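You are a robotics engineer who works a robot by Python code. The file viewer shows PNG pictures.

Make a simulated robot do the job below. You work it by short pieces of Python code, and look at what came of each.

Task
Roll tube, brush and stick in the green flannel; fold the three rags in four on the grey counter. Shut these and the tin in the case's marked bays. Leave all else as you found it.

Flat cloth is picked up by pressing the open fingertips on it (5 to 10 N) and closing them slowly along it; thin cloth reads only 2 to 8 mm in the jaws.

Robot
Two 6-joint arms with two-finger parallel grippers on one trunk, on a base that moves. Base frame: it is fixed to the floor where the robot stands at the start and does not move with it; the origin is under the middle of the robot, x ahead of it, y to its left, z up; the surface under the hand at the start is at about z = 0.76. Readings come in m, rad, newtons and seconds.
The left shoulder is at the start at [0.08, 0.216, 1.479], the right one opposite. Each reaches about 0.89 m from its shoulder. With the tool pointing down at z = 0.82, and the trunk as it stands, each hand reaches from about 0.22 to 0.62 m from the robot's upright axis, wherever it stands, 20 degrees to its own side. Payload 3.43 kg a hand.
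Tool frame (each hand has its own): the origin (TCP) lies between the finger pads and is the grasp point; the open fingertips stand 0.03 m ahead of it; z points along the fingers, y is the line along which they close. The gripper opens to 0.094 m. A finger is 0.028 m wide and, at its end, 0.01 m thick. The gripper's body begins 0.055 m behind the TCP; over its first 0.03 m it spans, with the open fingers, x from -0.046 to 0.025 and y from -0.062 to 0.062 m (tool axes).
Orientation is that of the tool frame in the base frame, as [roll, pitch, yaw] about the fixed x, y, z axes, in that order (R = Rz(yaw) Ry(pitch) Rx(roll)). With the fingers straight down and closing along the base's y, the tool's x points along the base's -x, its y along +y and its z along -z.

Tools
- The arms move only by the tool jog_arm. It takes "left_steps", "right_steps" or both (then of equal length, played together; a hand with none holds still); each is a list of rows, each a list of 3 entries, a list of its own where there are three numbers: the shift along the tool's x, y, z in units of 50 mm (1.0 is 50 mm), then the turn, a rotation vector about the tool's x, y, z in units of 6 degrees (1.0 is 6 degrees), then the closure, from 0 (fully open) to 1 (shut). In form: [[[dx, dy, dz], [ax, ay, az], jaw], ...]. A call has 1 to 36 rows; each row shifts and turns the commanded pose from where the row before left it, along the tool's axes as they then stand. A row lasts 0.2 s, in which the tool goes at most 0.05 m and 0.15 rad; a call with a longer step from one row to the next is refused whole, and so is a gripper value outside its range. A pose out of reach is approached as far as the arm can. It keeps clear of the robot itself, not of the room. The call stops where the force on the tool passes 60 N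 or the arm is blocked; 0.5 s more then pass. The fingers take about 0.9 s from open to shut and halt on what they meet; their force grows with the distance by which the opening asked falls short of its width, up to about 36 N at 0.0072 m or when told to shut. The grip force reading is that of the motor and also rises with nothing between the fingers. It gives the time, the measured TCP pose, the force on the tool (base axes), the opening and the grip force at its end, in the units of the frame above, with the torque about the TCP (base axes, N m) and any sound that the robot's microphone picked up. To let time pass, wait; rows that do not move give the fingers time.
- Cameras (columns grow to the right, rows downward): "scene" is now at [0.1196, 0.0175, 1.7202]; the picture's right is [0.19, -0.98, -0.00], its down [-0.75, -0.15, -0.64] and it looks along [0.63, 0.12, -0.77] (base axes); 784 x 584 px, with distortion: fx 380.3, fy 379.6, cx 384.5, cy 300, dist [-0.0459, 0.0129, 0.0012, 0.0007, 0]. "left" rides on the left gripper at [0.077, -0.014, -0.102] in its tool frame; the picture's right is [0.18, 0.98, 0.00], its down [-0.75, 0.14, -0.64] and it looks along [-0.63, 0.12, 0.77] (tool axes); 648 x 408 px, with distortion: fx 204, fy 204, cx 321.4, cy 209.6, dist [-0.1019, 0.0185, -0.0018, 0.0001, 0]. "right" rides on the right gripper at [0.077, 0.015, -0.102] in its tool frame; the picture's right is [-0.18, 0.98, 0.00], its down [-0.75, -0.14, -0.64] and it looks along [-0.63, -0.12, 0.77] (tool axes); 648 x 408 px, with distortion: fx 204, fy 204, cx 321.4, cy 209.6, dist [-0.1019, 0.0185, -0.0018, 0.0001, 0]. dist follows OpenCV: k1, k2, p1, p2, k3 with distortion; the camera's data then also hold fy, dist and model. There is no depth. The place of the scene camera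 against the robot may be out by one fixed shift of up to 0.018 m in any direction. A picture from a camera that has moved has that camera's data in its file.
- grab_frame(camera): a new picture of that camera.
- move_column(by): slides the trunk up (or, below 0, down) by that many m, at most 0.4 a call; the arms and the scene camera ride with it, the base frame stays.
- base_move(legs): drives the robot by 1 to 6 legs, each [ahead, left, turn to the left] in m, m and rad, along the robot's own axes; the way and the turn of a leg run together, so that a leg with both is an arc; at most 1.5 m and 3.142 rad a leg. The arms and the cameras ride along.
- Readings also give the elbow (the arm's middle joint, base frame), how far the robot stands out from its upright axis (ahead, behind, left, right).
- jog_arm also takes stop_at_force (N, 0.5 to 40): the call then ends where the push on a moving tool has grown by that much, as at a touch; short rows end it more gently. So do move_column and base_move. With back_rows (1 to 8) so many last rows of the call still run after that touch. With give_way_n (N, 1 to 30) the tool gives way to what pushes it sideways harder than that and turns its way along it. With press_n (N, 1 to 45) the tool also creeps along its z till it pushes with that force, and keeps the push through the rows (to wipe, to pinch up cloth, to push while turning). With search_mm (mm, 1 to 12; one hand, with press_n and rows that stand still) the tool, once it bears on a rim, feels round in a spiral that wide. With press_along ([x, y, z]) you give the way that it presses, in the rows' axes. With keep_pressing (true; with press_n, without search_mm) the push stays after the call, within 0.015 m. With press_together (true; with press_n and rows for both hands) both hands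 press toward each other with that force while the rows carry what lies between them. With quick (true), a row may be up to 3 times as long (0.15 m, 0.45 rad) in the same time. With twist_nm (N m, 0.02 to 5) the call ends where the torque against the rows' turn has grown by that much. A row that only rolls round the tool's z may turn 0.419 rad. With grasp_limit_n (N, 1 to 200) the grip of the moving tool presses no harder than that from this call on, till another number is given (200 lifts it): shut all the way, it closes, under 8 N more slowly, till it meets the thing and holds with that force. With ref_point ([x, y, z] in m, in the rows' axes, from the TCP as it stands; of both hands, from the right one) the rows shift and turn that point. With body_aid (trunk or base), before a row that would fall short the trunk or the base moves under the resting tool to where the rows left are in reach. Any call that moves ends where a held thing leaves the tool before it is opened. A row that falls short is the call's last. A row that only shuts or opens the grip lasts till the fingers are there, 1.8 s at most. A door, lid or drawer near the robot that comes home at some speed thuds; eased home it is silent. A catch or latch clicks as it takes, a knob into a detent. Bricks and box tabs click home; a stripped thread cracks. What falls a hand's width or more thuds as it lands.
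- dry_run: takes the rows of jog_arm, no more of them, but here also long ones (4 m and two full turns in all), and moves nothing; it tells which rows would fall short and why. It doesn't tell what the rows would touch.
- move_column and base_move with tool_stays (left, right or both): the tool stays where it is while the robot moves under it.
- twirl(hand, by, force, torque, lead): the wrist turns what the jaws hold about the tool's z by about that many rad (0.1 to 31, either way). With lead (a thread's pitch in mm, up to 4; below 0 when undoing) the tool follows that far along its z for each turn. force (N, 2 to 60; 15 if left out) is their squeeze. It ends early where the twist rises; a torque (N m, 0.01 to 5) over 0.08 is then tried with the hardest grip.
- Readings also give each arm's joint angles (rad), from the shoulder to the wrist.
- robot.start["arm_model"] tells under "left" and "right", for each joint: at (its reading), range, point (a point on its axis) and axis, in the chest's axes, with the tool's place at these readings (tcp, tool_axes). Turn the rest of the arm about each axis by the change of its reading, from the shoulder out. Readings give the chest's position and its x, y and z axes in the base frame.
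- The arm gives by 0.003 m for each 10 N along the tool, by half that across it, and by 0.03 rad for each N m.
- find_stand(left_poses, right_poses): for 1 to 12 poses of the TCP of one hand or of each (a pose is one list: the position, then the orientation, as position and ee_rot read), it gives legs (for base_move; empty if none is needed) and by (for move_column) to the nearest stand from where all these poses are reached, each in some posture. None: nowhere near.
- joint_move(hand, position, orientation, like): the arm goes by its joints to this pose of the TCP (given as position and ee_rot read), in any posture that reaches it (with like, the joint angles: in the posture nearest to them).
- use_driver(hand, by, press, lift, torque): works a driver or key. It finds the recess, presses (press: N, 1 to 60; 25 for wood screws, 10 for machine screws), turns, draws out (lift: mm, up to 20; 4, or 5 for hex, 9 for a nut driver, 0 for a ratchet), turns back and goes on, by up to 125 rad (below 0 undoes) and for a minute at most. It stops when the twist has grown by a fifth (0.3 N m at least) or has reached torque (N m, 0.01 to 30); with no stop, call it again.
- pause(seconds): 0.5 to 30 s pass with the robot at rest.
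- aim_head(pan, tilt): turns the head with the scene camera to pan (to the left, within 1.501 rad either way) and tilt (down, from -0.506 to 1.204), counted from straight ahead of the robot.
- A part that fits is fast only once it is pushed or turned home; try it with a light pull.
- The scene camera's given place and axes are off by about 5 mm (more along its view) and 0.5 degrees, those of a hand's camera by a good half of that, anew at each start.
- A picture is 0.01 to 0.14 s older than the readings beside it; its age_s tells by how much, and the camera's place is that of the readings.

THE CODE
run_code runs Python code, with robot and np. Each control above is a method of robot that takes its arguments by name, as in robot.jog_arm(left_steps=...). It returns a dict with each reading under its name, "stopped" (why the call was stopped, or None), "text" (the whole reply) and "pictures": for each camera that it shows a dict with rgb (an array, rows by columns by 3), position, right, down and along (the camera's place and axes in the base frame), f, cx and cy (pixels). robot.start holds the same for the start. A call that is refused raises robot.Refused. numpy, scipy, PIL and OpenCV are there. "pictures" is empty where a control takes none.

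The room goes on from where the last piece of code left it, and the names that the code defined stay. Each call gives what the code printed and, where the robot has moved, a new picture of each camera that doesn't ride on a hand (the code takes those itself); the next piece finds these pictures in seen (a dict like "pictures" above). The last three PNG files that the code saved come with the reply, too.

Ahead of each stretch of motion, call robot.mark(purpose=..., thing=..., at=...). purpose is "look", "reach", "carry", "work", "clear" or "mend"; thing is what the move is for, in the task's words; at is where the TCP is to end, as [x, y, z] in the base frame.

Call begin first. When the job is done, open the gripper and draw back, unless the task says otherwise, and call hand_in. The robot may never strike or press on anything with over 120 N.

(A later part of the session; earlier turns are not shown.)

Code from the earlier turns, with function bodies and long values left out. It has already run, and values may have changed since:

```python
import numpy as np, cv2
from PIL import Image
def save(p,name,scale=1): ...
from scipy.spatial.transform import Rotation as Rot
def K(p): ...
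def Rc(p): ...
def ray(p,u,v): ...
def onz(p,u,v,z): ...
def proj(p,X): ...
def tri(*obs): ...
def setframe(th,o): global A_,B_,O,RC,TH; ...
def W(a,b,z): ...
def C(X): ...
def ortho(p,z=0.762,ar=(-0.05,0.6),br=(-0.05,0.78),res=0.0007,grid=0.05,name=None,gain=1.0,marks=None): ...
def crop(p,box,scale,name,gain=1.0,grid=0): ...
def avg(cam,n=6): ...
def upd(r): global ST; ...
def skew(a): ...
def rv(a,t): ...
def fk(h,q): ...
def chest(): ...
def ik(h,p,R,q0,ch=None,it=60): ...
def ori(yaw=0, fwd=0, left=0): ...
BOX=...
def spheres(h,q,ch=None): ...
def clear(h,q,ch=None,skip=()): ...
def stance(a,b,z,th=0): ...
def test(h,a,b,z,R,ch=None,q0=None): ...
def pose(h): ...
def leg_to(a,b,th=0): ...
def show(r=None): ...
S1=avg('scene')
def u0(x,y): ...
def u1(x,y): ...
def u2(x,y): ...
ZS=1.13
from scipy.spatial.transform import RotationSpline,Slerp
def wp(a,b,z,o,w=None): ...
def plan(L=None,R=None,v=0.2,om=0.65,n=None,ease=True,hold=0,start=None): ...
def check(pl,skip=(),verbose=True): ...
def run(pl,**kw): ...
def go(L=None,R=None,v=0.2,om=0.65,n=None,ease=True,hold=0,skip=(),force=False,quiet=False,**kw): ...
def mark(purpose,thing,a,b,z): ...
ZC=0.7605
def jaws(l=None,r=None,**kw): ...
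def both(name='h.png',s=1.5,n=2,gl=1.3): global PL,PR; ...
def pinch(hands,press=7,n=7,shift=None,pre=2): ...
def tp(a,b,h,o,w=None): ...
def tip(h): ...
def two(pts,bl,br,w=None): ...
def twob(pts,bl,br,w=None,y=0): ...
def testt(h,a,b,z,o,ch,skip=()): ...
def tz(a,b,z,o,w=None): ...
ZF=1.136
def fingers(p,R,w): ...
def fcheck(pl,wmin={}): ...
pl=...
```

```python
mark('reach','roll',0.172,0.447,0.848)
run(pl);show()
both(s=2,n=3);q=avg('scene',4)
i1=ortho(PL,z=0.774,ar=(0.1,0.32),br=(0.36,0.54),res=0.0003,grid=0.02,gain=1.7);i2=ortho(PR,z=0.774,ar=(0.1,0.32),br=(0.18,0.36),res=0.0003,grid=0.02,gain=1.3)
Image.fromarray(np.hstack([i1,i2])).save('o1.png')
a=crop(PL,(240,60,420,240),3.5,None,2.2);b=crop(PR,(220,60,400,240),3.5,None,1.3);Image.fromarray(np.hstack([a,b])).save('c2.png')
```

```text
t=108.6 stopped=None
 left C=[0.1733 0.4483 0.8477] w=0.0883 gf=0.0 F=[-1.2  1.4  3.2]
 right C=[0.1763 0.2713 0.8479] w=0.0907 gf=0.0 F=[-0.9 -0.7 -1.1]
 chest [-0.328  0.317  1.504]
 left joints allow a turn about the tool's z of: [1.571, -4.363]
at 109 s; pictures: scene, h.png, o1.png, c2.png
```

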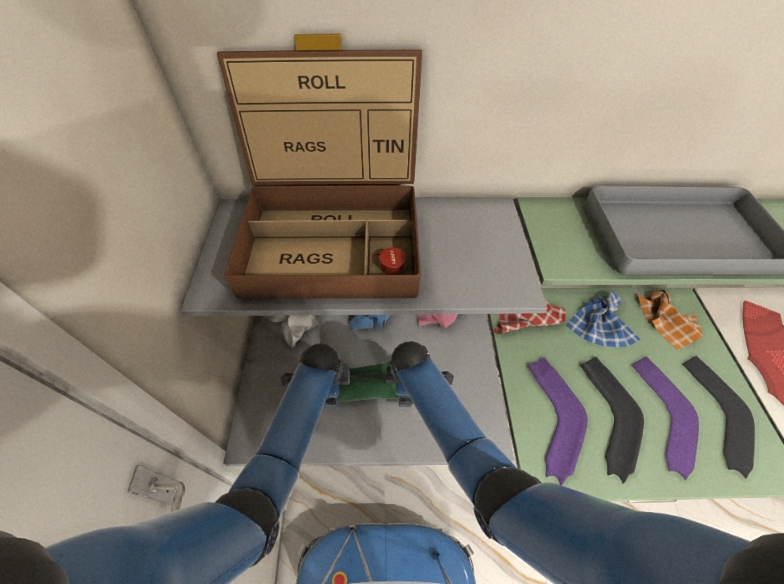

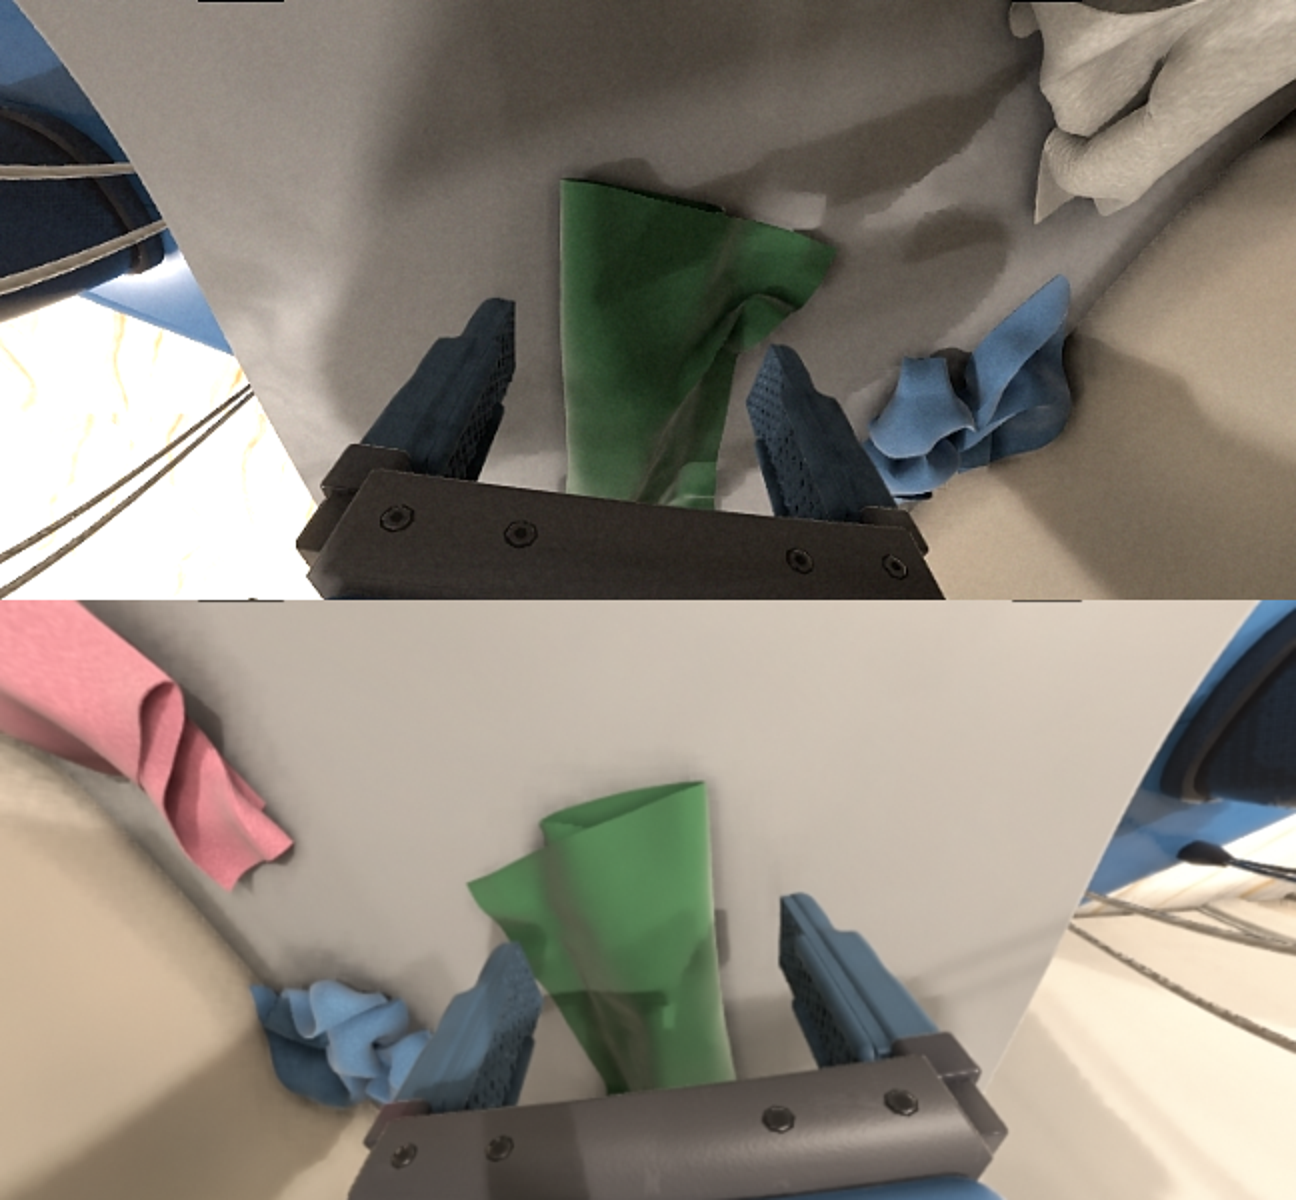

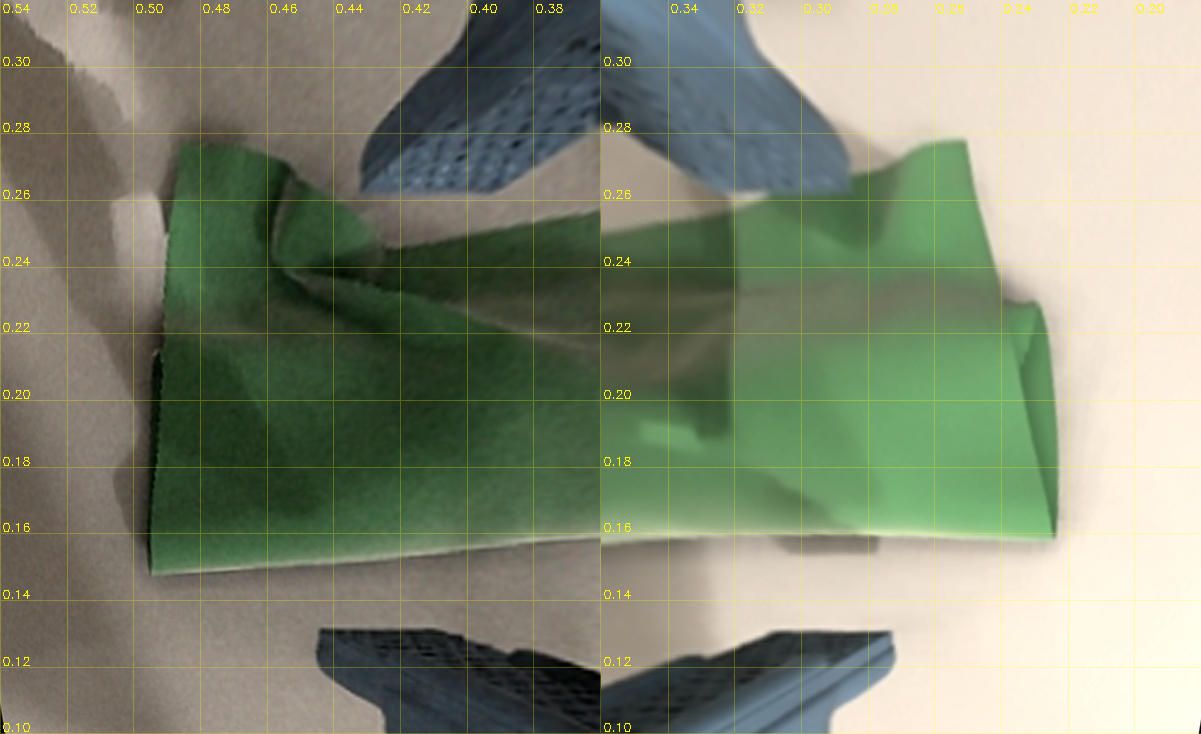

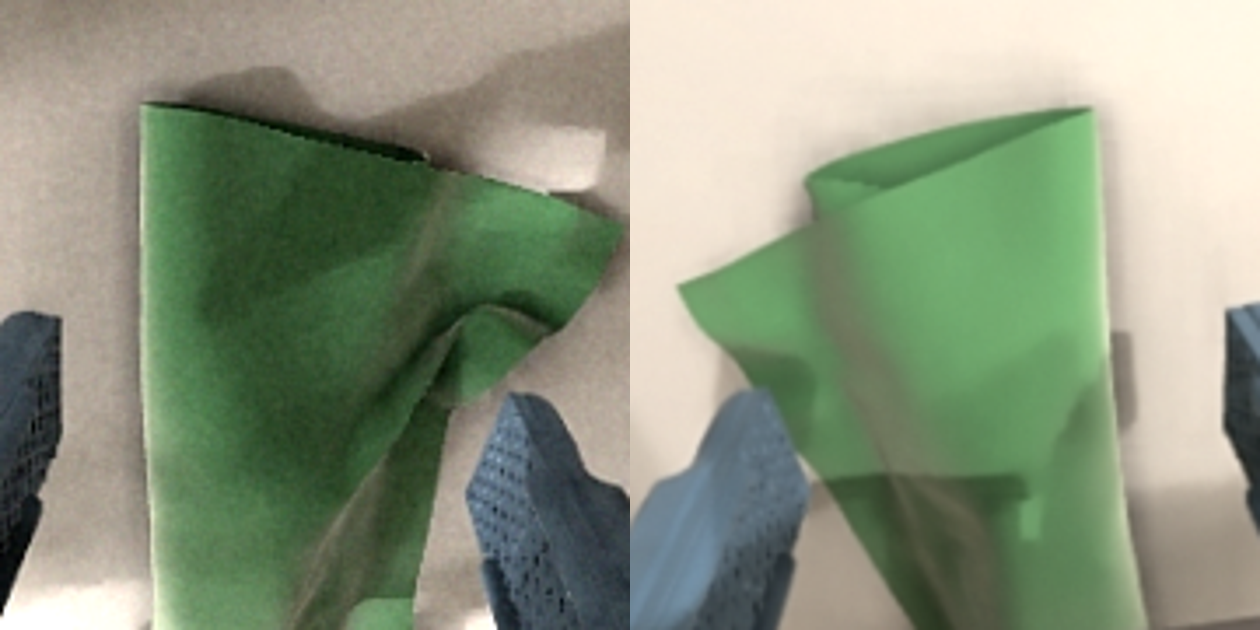

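```python
mark('reach','roll',0.19,0.275,0.794)
go(L=[tp(0.186,0.445,0.025,(-90,4,0),0.086),tp(0.186,0.445,0.0035,(-90,1,0),0.086)],R=[tp(0.193,0.274,0.025,(90,5,0),0.086),tp(0.194,0.274,0.0038,(90,1.5,0),0.086)],v=0.08)
jaws(l=0,r=0,grasp_limit_n=18); show()
both(s=2)
```

```text
left rows 5 ikerr 0.0001@4 clear (0.039, 'fore-shelf', 1) dq 0.16 qend [-0.2   0.42  0.63 -0.   -1.03 -1.37]
right rows 5 ikerr 0.0057@5 clear (0.036, 'fore-shelf', 1) dq 0.30 qend [-0.38  0.6   0.32 -0.01 -0.89 -1.19]
arm-arm (0.075, 'body', 'body', 3)
left rows 5 ikerr 0.0001@4 clear (0.039, 'fore-shelf', 1) dq 0.16 qend [-0.2   0.42  0.63 -0.   -1.03 -1.37]
right rows 5 ikerr 0.0057@5 clear (0.036, 'fore-shelf', 1) dq 0.30 qend [-0.38  0.6   0.32 -0.01 -0.89 -1.19]
arm-arm (0.075, 'body', 'body', 3)
Traceback (most recent call last):
  File "code49", line 3, in <module>
    go(L=[tp(0.186,0.445,0.025,(-90,4,0),0.086),tp(0.186,0.445,0.0035,(-90,1,0),0.086)],R=[tp(0.193,0.274,0.025,(90,5,0),0.086),tp(0.194,0.274,0.0038,(90,1.5,0),0.086)],v=0.08)
    ~~^^^^^^^^^^^^^^^^^^^^^^^^^^^^^^^^^^^^^^^^^^^^^^^^^^^^^^^^^^^^^^^^^^^^^^^^^^^^^^^^^^^^^^^^^^^^^^^^^^^^^^^^^^^^^^^^^^^^^^^^^^^^^^^^^^^^^^^^^^^^^^^^^^^^^^^^^^^^^^^^^^^^^^^^^^
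  File "code10", line 71, in go
    check(pl,skip); raise Exception('plan not clear')
                    ^^^^^^^^^^^^^^^^^^^^^^^^^^^^^^^^^
Exception: plan not clear
at 109 s; pictures: none, as the robot has not moved
```

```python
go(L=[tp(0.186,0.445,0.055,(-90,4,0),0.086)],R=[tp(0.193,0.274,0.055,(90,4,0),0.086)],n=2,ease=False,quiet=True)
upd(robot.move_column(by=-0.03))
go(L=[tp(0.186,0.445,0.003,(-90,0.5,0),0.086)],R=[tp(0.194,0.274,0.0035,(90,1,0),0.086)],v=0.08)
jaws(l=0,r=0,grasp_limit_n=18); show()
both(s=2)
```

```text
left rows 3 ikerr 0.0000@3 clear (0.044, 'fore-shelf', 0) dq 0.08 qend [-0.2   0.35  0.86 -0.   -1.2  -1.37]
right rows 3 ikerr 0.0000@3 clear (0.043, 'fore-shelf', 0) dq 0.10 qend [-0.37  0.48  0.63 -0.01 -1.1  -1.19]
arm-arm (0.075, 'body', 'body', 1)
t=112.0 stopped=None
 left C=[0.1865 0.4453 0.793 ] w=0.0853 gf=0.1 F=[-1.   1.4  1.1]
 right C=[0.1939 0.2741 0.7936] w=0.0877 gf=0.0 F=[-2.6  0.9 -2.9]
 chest [-0.327  0.316  1.475]
 left joints allow a turn about the tool's z of: [1.571, -4.363]
 right joints allow a turn about the tool's z of: [4.189, -1.745]
t=115.5 stopped=None
 left C=[0.1863 0.4451 0.7937] w=0.0270 gf=15.8 F=[3.8 0.9 1.5]
 right C=[0.1931 0.274  0.7944] w=0.0250 gf=17.2 F=[-2.7 -0.4 -0.1]
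 chest [-0.328  0.316  1.475]
 left joints allow a turn about the tool's z of: [1.571, -4.363]
 right joints allow a turn about the tool's z of: [4.189, -1.745]
at 116 s; pictures: scene, h.png
```

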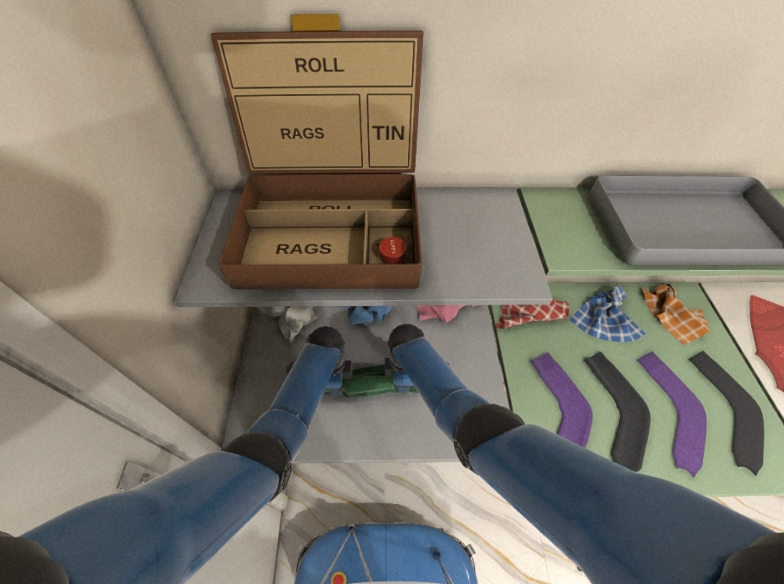

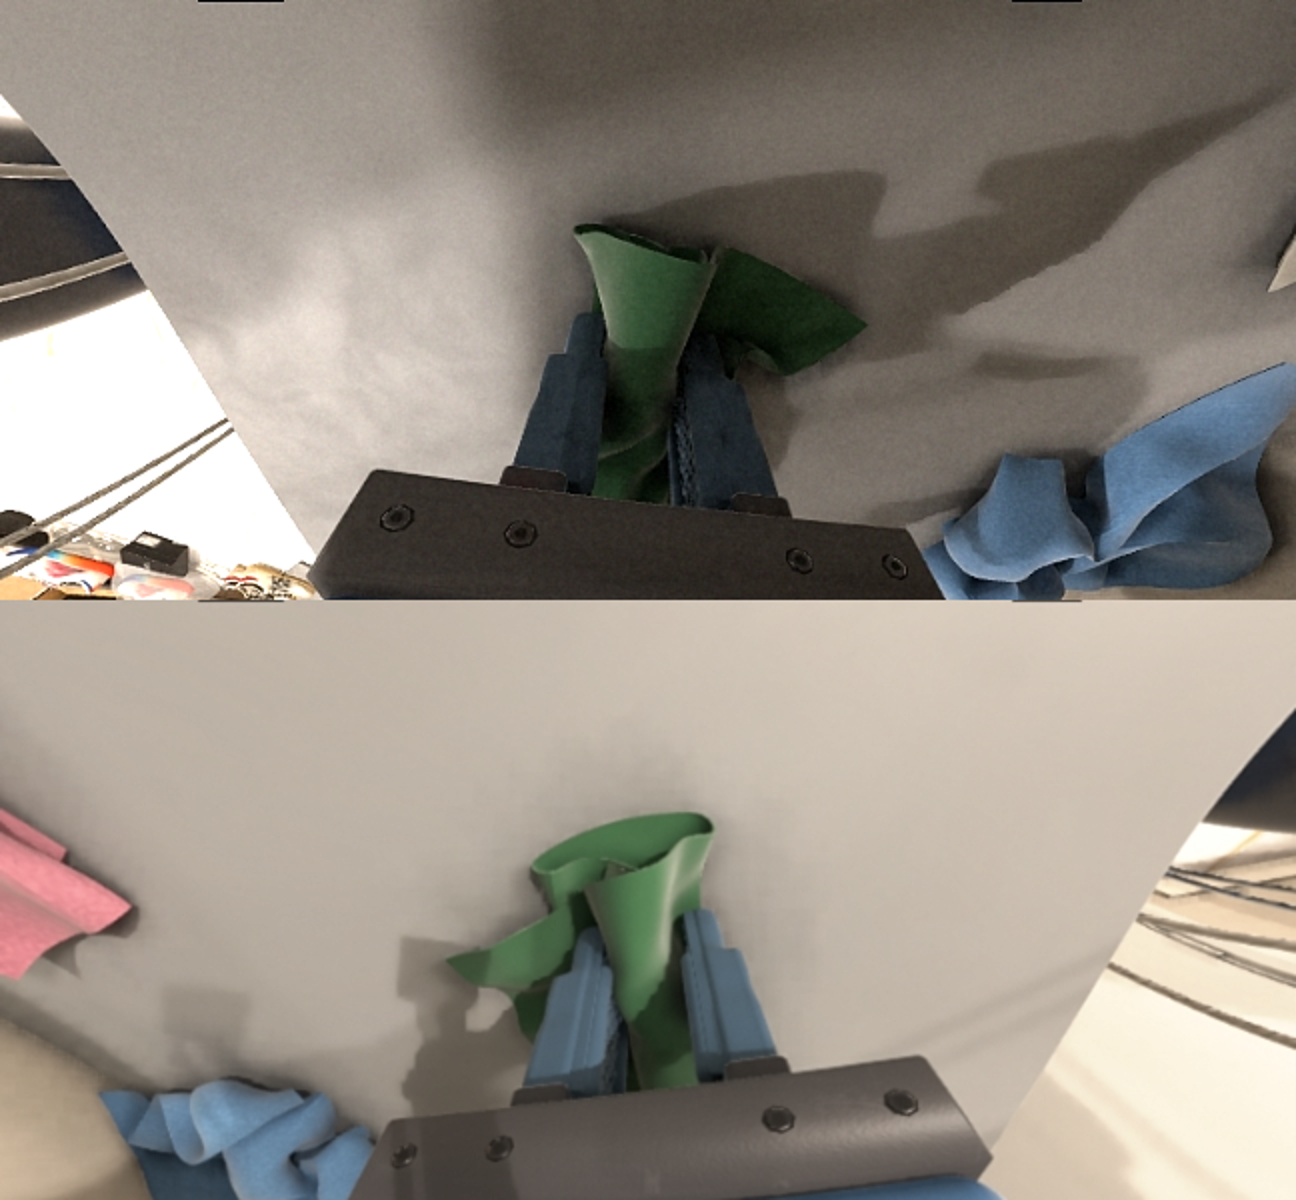

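```python
mark('carry','roll',0.43,0.326,1.17)
def roll2(pts,da=0.007,w=None):
    return dict(L=[tz(a-da/2*np.cos(np.radians(t)),b+0.171,z-da/2*np.sin(np.radians(t)),(-90,t,0),w) for a,b,z,t in pts],R=[tz(a+da/2*np.cos(np.radians(t)),b,z+da/2*np.sin(np.radians(t)),(90,t,0),w) for a,b,z,t in pts])
jaws(l=0,r=0,grasp_limit_n=30); 
go(**roll2([(0.187,0.274,ZC+0.022,3),(0.165,0.274,ZC+0.052,10)]),v=0.06,om=0.4)
both(s=2);q=avg('scene',3);crop(q,(290,320,450,435),8,'c1.png',1.6,10)
```

```text
left rows 6 ikerr 0.0001@6 clear (0.043, 'fore-shelf', 3) dq 0.12 qend [-0.23  0.09  1.37 -0.04 -1.28 -1.33]
right rows 6 ikerr 0.0000@2 clear (0.039, 'fore-shelf', 3) dq 0.15 qend [-0.43  0.19  1.24 -0.08 -1.27 -1.12]
arm-arm (0.074, 'body', 'body', 0)
t=117.9 stopped=None
 left C=[0.1567 0.4459 0.8412] w=0.0261 gf=25.5 F=[ 4.9  1.8 -0.2]
 right C=[0.1621 0.2738 0.8414] w=0.0240 gf=25.2 F=[-4.4 -0.9 -5.3]
 chest [-0.327  0.317  1.475]
 left joints allow a turn about the tool's z of: [1.571, -4.363]
 right joints allow a turn about the tool's z of: [4.014, -1.745]
at 118 s; pictures: scene, h.png, c1.png
```

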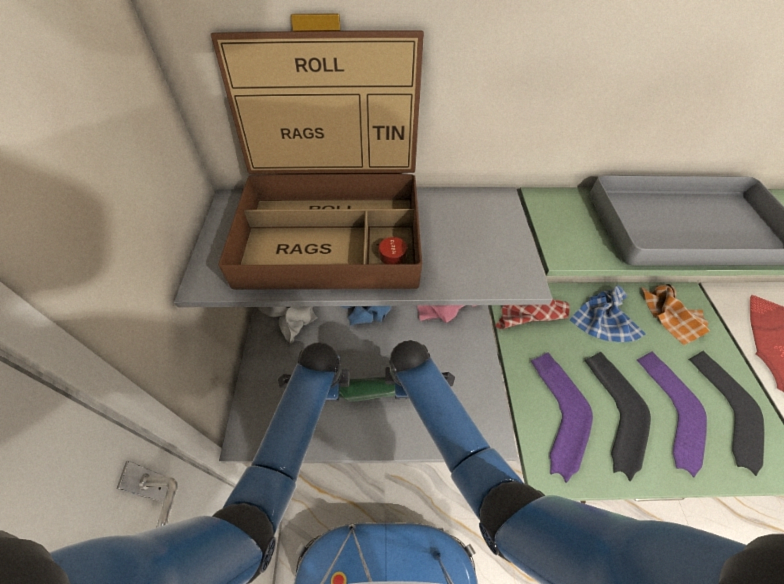

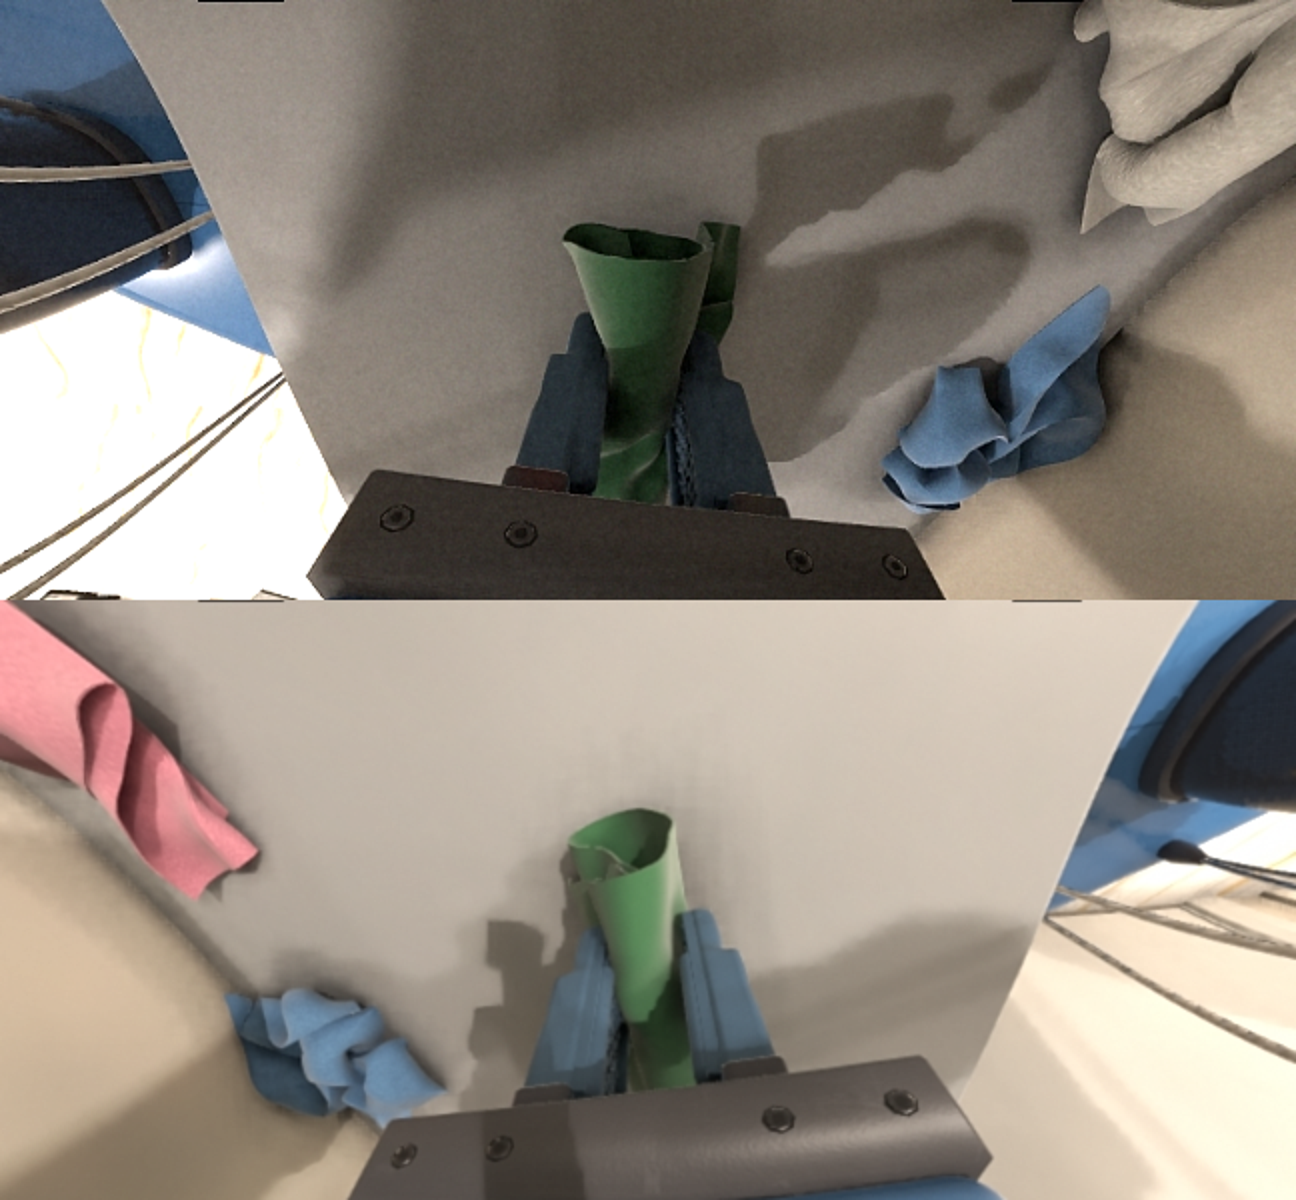

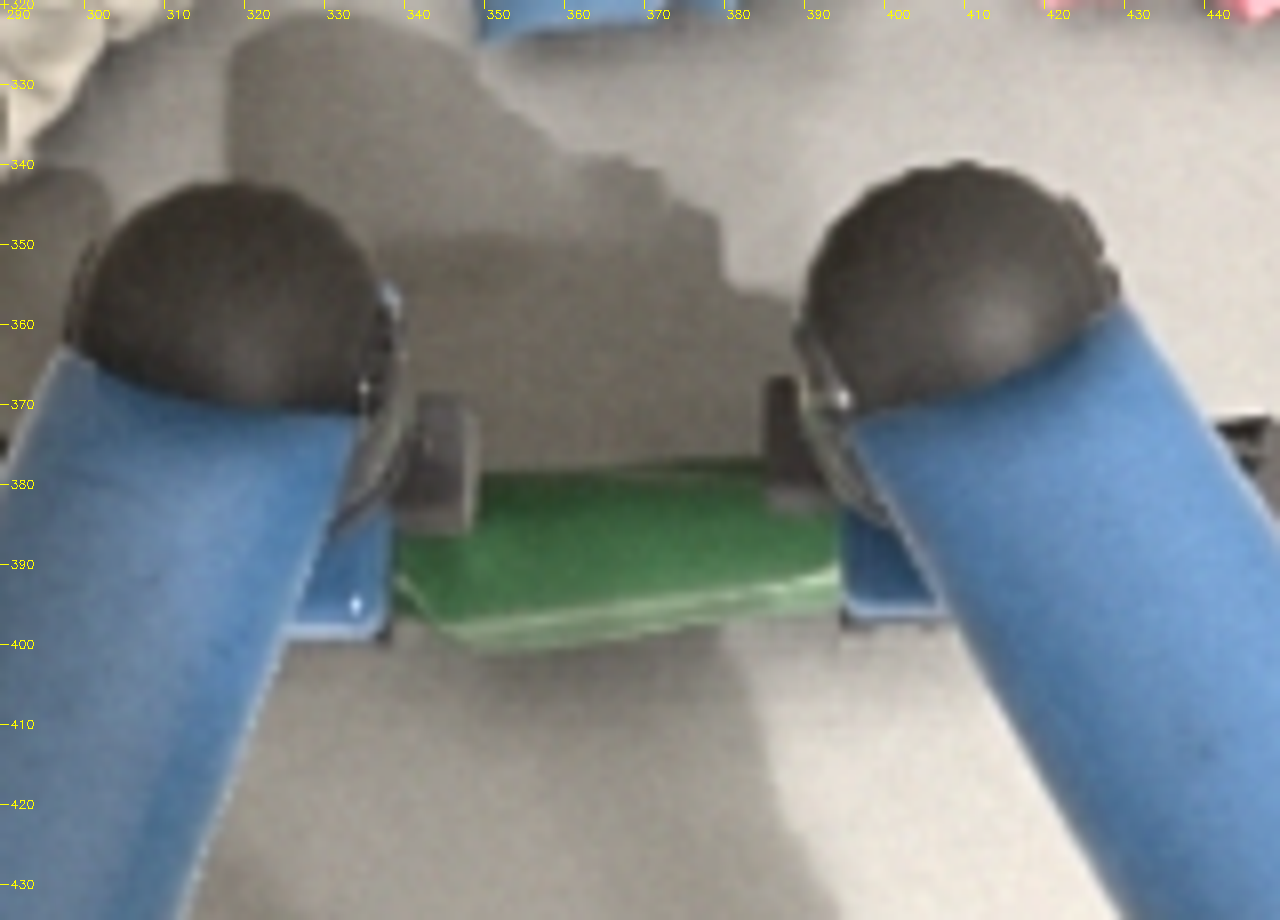

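```python
upd(robot.move_column(by=0.03))
pl=plan(**roll2([(0.12,0.27,0.93,20),(0.115,0.262,1.10,37),(0.16,0.262,1.235,52),(0.26,0.285,1.265,42),(0.36,0.315,1.245,28),(0.405,0.326,1.205,21)],da=0.001),v=0.16,om=0.5)
print(check(pl));fcheck(pl,{'left':0.027,'right':0.025})
```

```text
left rows 23 ikerr 0.0000@15 clear (0.038, 'fore-shelf', 0) dq 0.17 qend [-0.06  0.8   1.37 -0.02 -1.8  -1.52]
right rows 23 ikerr 0.0000@2 clear (0.033, 'fore-shelf', 0) dq 0.19 qend [-0.37  0.92  1.12 -0.13 -1.69 -1.23]
arm-arm (0.075, 'body', 'body', 7)
True
left fingers (0.0156, 'cdiv', 22)
right fingers (0.0158, 'cdiv', 22)
at 119 s; pictures: scene
```

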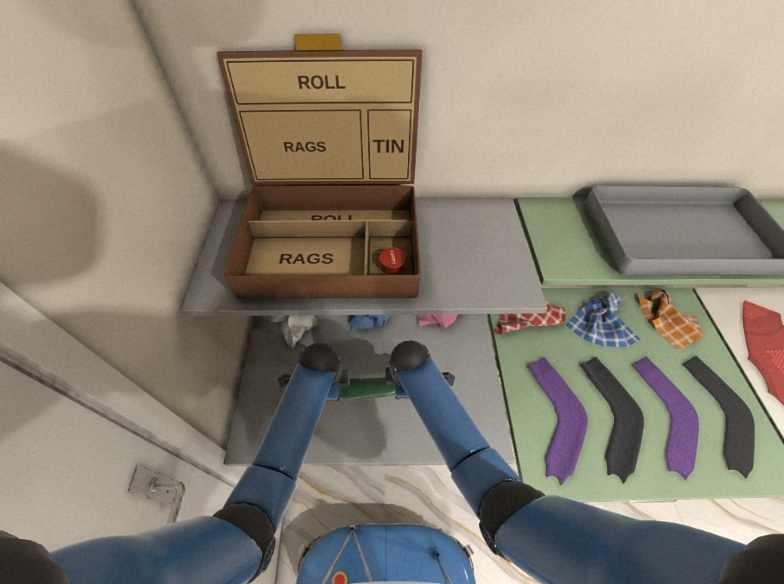

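```python
pl=plan(**roll2([(0.12,0.27,0.93,20),(0.115,0.262,1.10,37),(0.16,0.262,1.235,52),(0.26,0.285,1.27,42),(0.36,0.315,1.255,28),(0.42,0.326,1.215,20)],da=0.001),v=0.16,om=0.5)
assert check(pl); run(pl); show()
both(s=2);q=avg('scene',3);crop(q,(230,150,430,300),6,'c1.png',1.4,10)
```

```text
left rows 23 ikerr 0.0000@15 clear (0.038, 'fore-shelf', 0) dq 0.18 qend [-0.06  0.86  1.27 -0.02 -1.79 -1.52]
right rows 23 ikerr 0.0000@22 clear (0.033, 'fore-shelf', 0) dq 0.21 qend [-0.36  1.    1.   -0.12 -1.67 -1.24]
arm-arm (0.075, 'body', 'body', 7)
t=124.2 stopped=None
 left C=[0.412  0.4928 1.2433] w=0.0255 gf=23.1 F=[ 1.6 -0.6  3.1]
 right C=[0.4088 0.3224 1.246 ] w=0.0235 gf=23.3 F=[-3.3  1.  -3.7]
 chest [-0.328  0.316  1.504]
 left joints allow a turn about the tool's z of: [1.396, -4.538]
 right joints allow a turn about the tool's z of: [4.189, -1.745]
at 124 s; pictures: scene, h.png, c1.png
```

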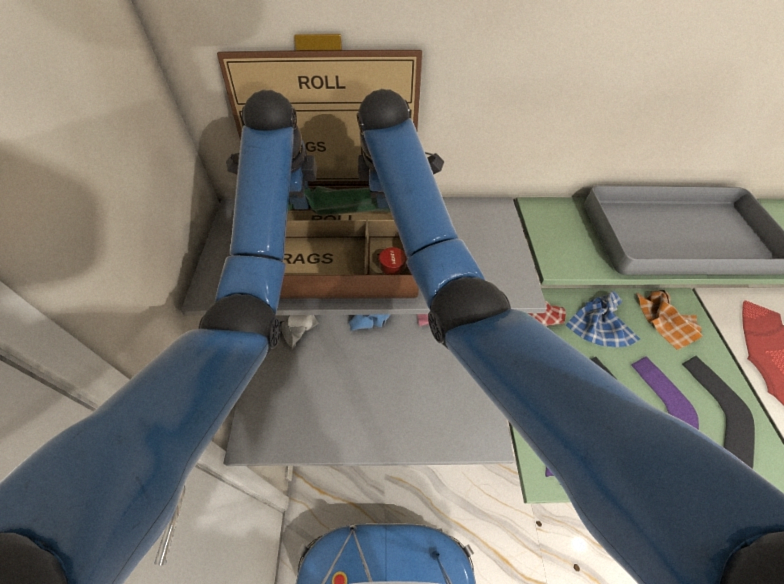

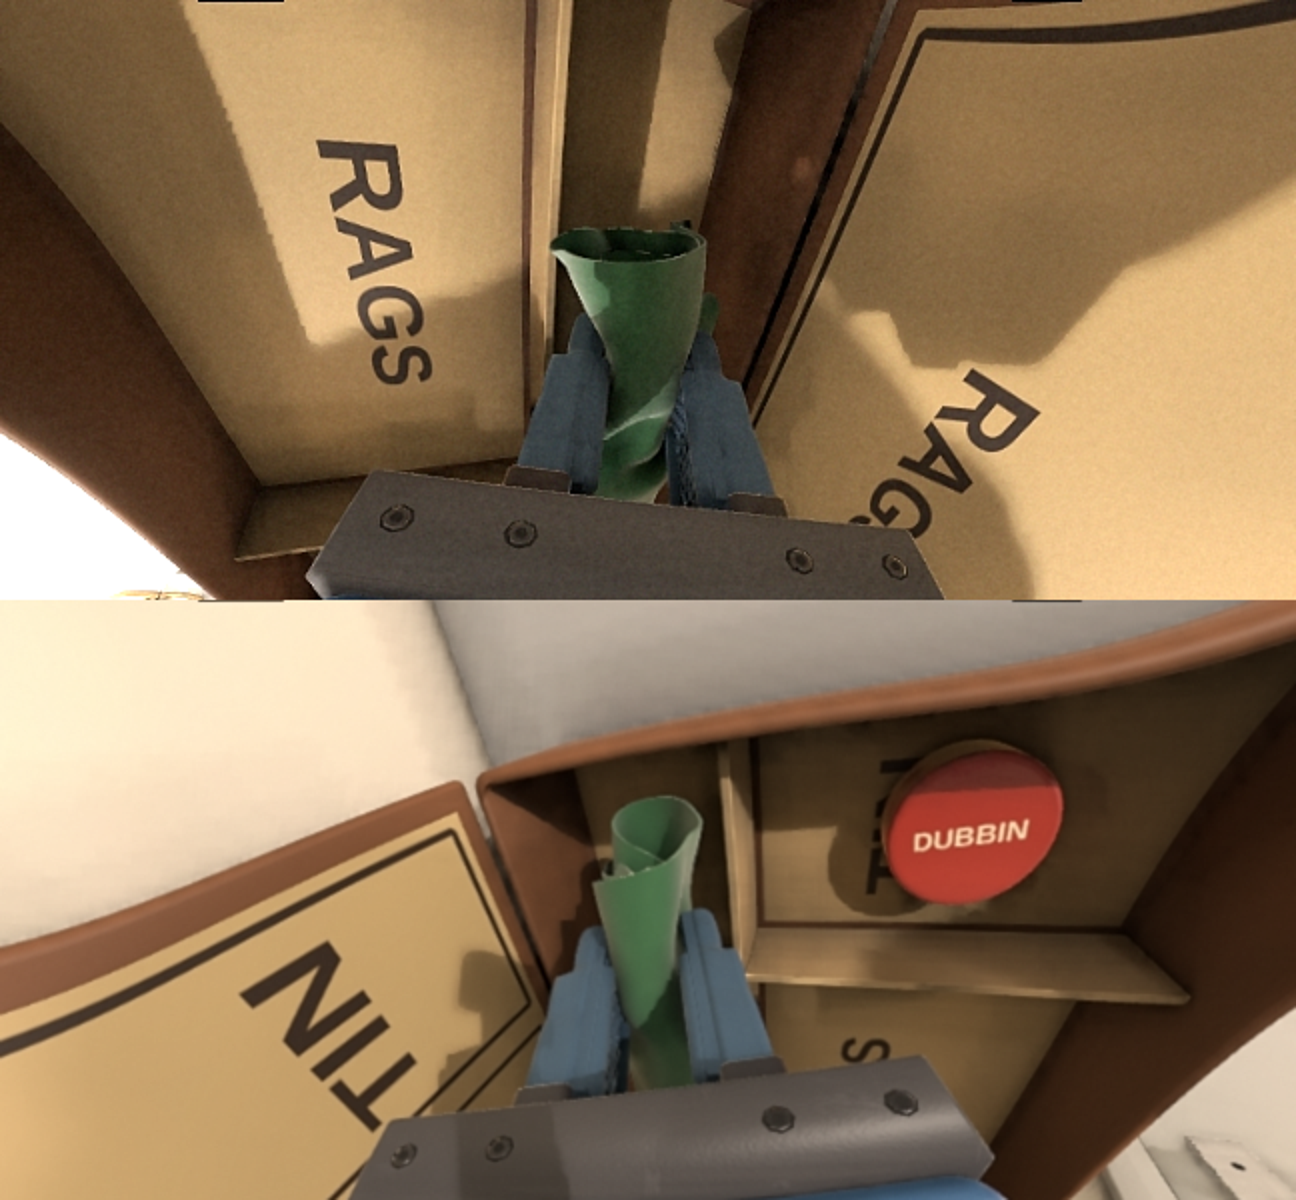

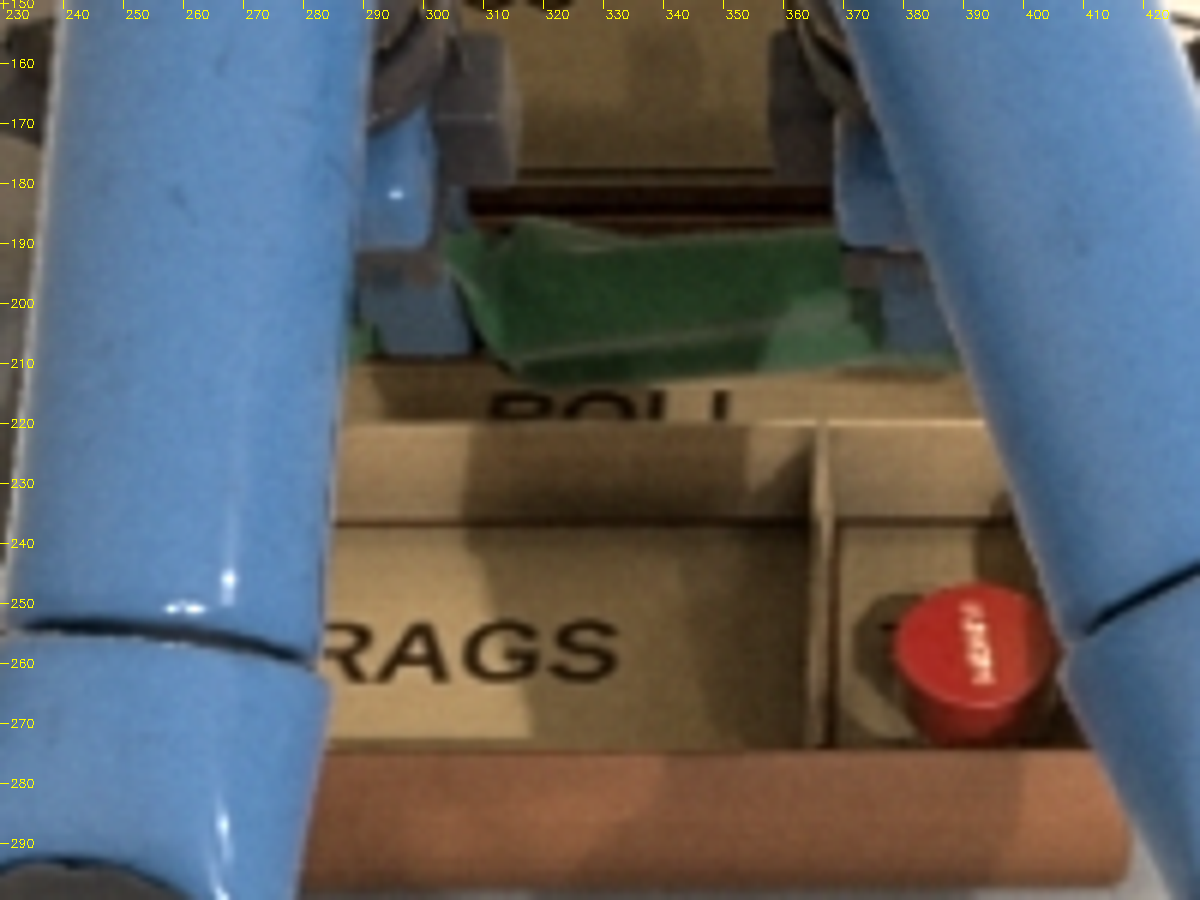

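```python
for n,(x,y),(u,v) in [('lid BR',(1037,671),(462,782)),('rim BR',(1035,684),(478,779)),('div X',(824,797),(748,974)),('floor X',(822,861),(758,922))]:
    X,e=tri((S1,*u1(x,y)),(PR,u/2-0.25,(v-600)/2-0.25)); print(n,C(X).round(4),e)
for n,(u,v),z in [('back floor',(582,790),ZF),('back floor',(595,850),ZF),('div top far',(722,760),1.182),('div top far',(735,900),1.182),('right floor',(650,755),ZF)]:
    print(n,C(onz(PR,u/2-0.25,(v-600)/2-0.25,z)).round(4))
for n,(u,v),z in [('back floor',(712,170),ZF),('div top far',(563,150),1.182),('back rim',(835,100),1.203)]:
    print('L',n,C(onz(PL,u/2-0.25,v/2-0.25,z)).round(4))
print(tip('left'),tip('right'))
pl=plan(**roll2([(0.436,0.329,1.196,18),(0.446,0.329,1.172,17),(0.451,0.329,1.152,17)],da=-0.002),v=0.05)
BOX['lid']=([0.494,0.25,1.2],[0.53,0.612,1.49])
check(pl);fcheck(pl,{'left':0.036,'right':0.034})
```

```text
lid BR [0.4686 0.2549 1.2209] [0.0001, 0.0001]
rim BR [0.4672 0.255  1.2139] [0.0008, 0.0008]
div X [0.3882 0.3543 1.1834] [0.0013, 0.0013]
floor X [0.3895 0.3518 1.137 ] [0.0003, 0.0003]
back floor [0.4741 0.277  1.136 ]
back floor [0.4755 0.3078 1.136 ]
div top far [0.3927 0.2668 1.182 ]
div top far [0.3916 0.3179 1.182 ]
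right floor [0.4351 0.2668 1.136 ]
L back floor [0.4766 0.5466 1.136 ]
L div top far [0.3948 0.5511 1.182 ]
L back rim [0.4776 0.5821 1.203 ]
[0.4222 0.4928 0.4546] [0.4192 0.3223 0.4574]
left rows 9 ikerr 0.0001@1 clear (0.009, 'body-lid', 8) dq 0.05 qend [-0.05  0.95  0.89 -0.02 -1.55 -1.52]
right rows 9 ikerr 0.0001@8 clear (0.011, 'body-lid', 8) dq 0.08 qend [-0.35  1.19  0.4  -0.1  -1.32 -1.21]
arm-arm (0.074, 'body', 'body', 0)
left fingers (0.0007, 'cback', 8)
right fingers (0.0035, 'cback', 8)
at 124 s; pictures: none, as the robot has not moved
```

```python
BOX['cback']=([0.476,0.25,ZS],[0.484,0.612,1.204]);BOX['cdiv']=([0.388,0.25,ZS],[0.394,0.612,1.183]);BOX['lid']=([0.49,0.25,1.2],[0.53,0.612,1.49])
go(**roll2([(0.434,0.329,1.196,18),(0.442,0.329,1.172,17),(0.446,0.329,1.148,17)],da=-0.002),v=0.03,ease=False,stop_at_force=8)
print(tip('left'),tip('right'))
both(s=2);q=avg('scene',3);crop(q,(230,150,430,300),6,'c1.png',1.4,10)
```

```text
left rows 13 ikerr 0.0001@5 clear (0.01, 'body-lid', 12) dq 0.03 qend [-0.05  0.93  0.93 -0.02 -1.56 -1.52]
right rows 13 ikerr 0.0000@13 clear (0.012, 'body-lid', 12) dq 0.05 qend [-0.35  1.14  0.5  -0.1  -1.36 -1.21]
arm-arm (0.074, 'body', 'body', 0)
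t=127.8 stopped=None
 left C=[0.4378 0.4996 1.1765] w=0.0254 gf=22.9 F=[2.2 2.3 6.1]
 right C=[0.4367 0.3291 1.1778] w=0.0231 gf=27.9 F=[-3.8 -1.2 -1.5]
 chest [-0.327  0.316  1.504]
 left joints allow a turn about the tool's z of: [1.396, -4.538]
 right joints allow a turn about the tool's z of: [4.189, -1.745]
[0.4467 0.4995 0.3873] [0.4456 0.3291 0.3886]
at 128 s; pictures: scene, h.png, c1.png
```

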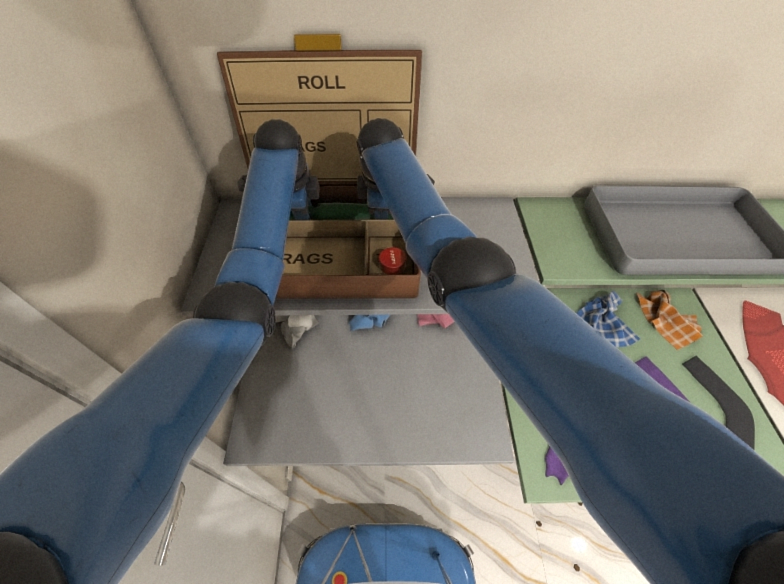

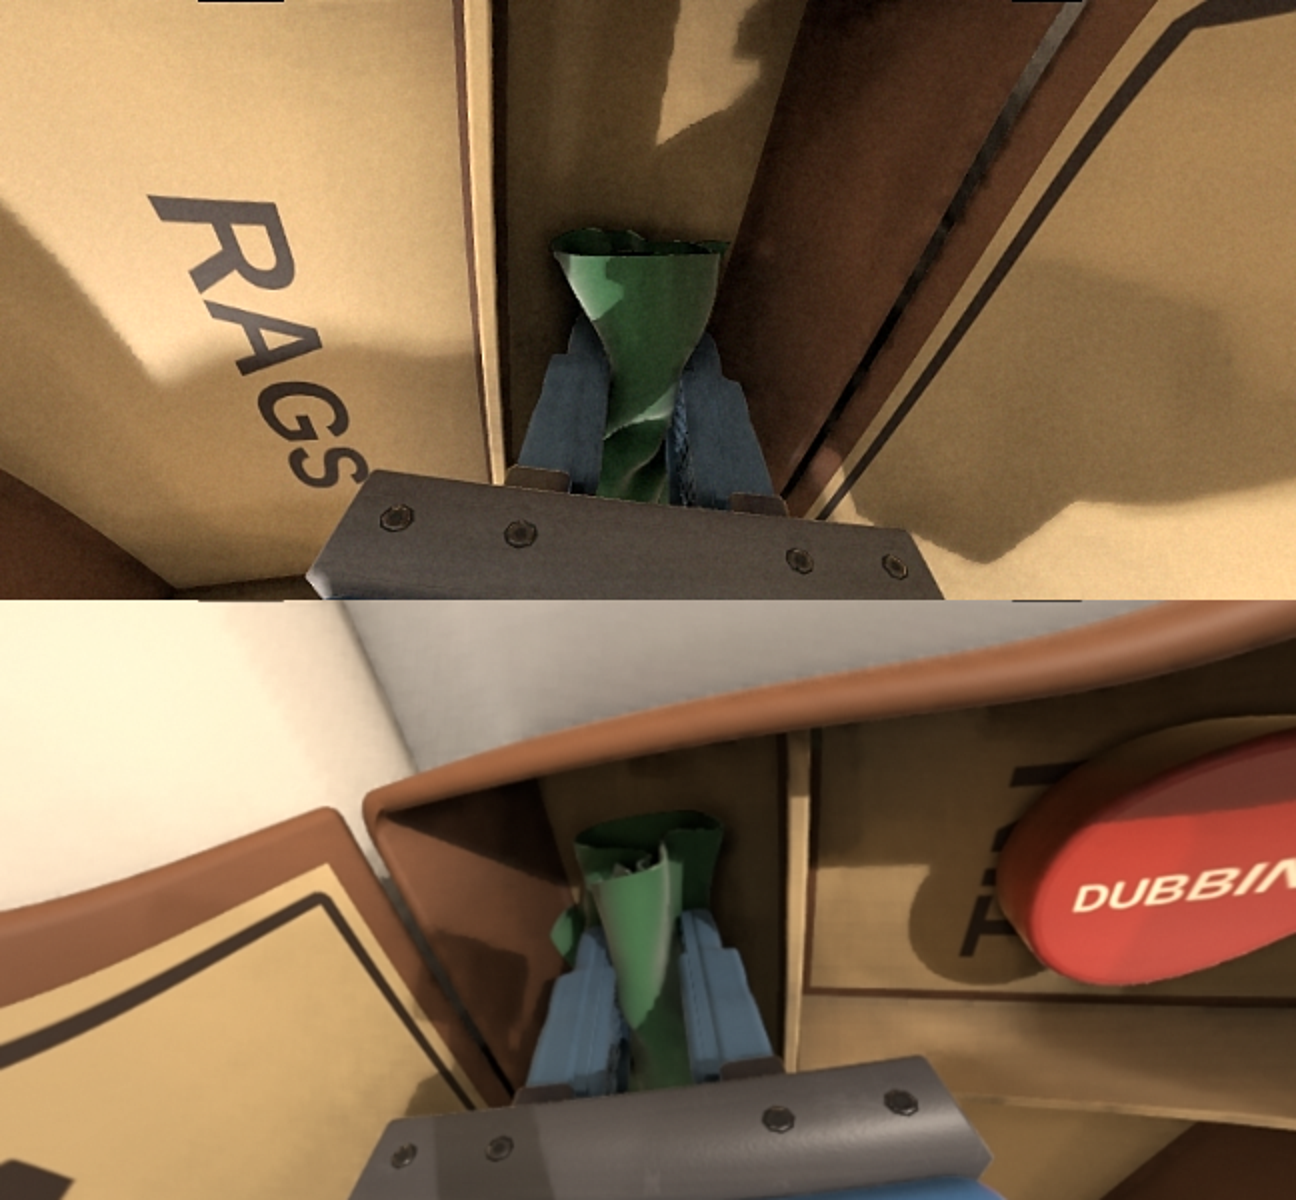

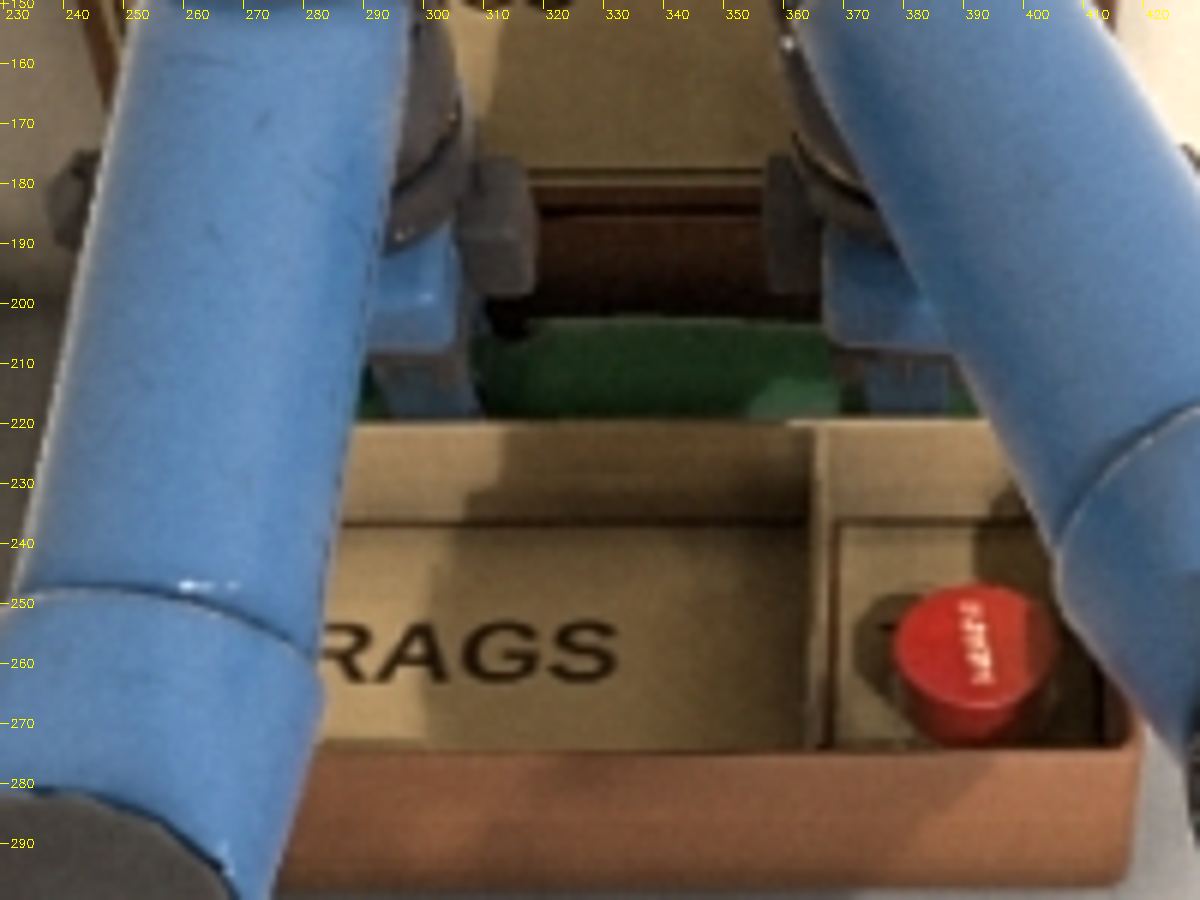

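```python
mark('clear','roll',0.39,0.329,1.28)
jaws(l=0.036,r=0.035,grasp_limit_n=200)
go(L=[tz(0.439,0.50,1.172,(-90,17,0),0.042),tz(0.430,0.50,1.20,(-90,19,0),0.052),tz(0.40,0.495,1.245,(-90,25,0),0.055)],R=[tz(0.438,0.329,1.172,(90,17,0),0.042),tz(0.429,0.329,1.20,(90,19,0),0.052),tz(0.40,0.32,1.245,(90,25,0),0.055)],v=0.07)
both(s=2);q=avg('scene',3);crop(q,(230,150,430,300),6,'c1.png',1.4,10)
```

```text
left rows 9 ikerr 0.0001@1 clear (0.01, 'body-lid', 0) dq 0.08 qend [-0.07  0.8   1.48 -0.03 -1.85 -1.52]
right rows 9 ikerr 0.0001@9 clear (0.011, 'body-lid', 0) dq 0.10 qend [-0.38  0.9   1.27 -0.16 -1.76 -1.25]
arm-arm (0.074, 'body', 'body', 0)
t=135.8 stopped=None
 left C=[0.3874 0.4948 1.2724] w=0.0534 gf=0.0 F=[-0.3  0.6  0.8]
 right C=[0.3877 0.3196 1.2717] w=0.0548 gf=0.1 F=[-1.2  1.8 -2.3]
 chest [-0.327  0.316  1.504]
 left joints allow a turn about the tool's z of: [1.396, -4.538]
 right joints allow a turn about the tool's z of: [4.189, -1.745]
at 136 s; pictures: scene, h.png, c1.png
```

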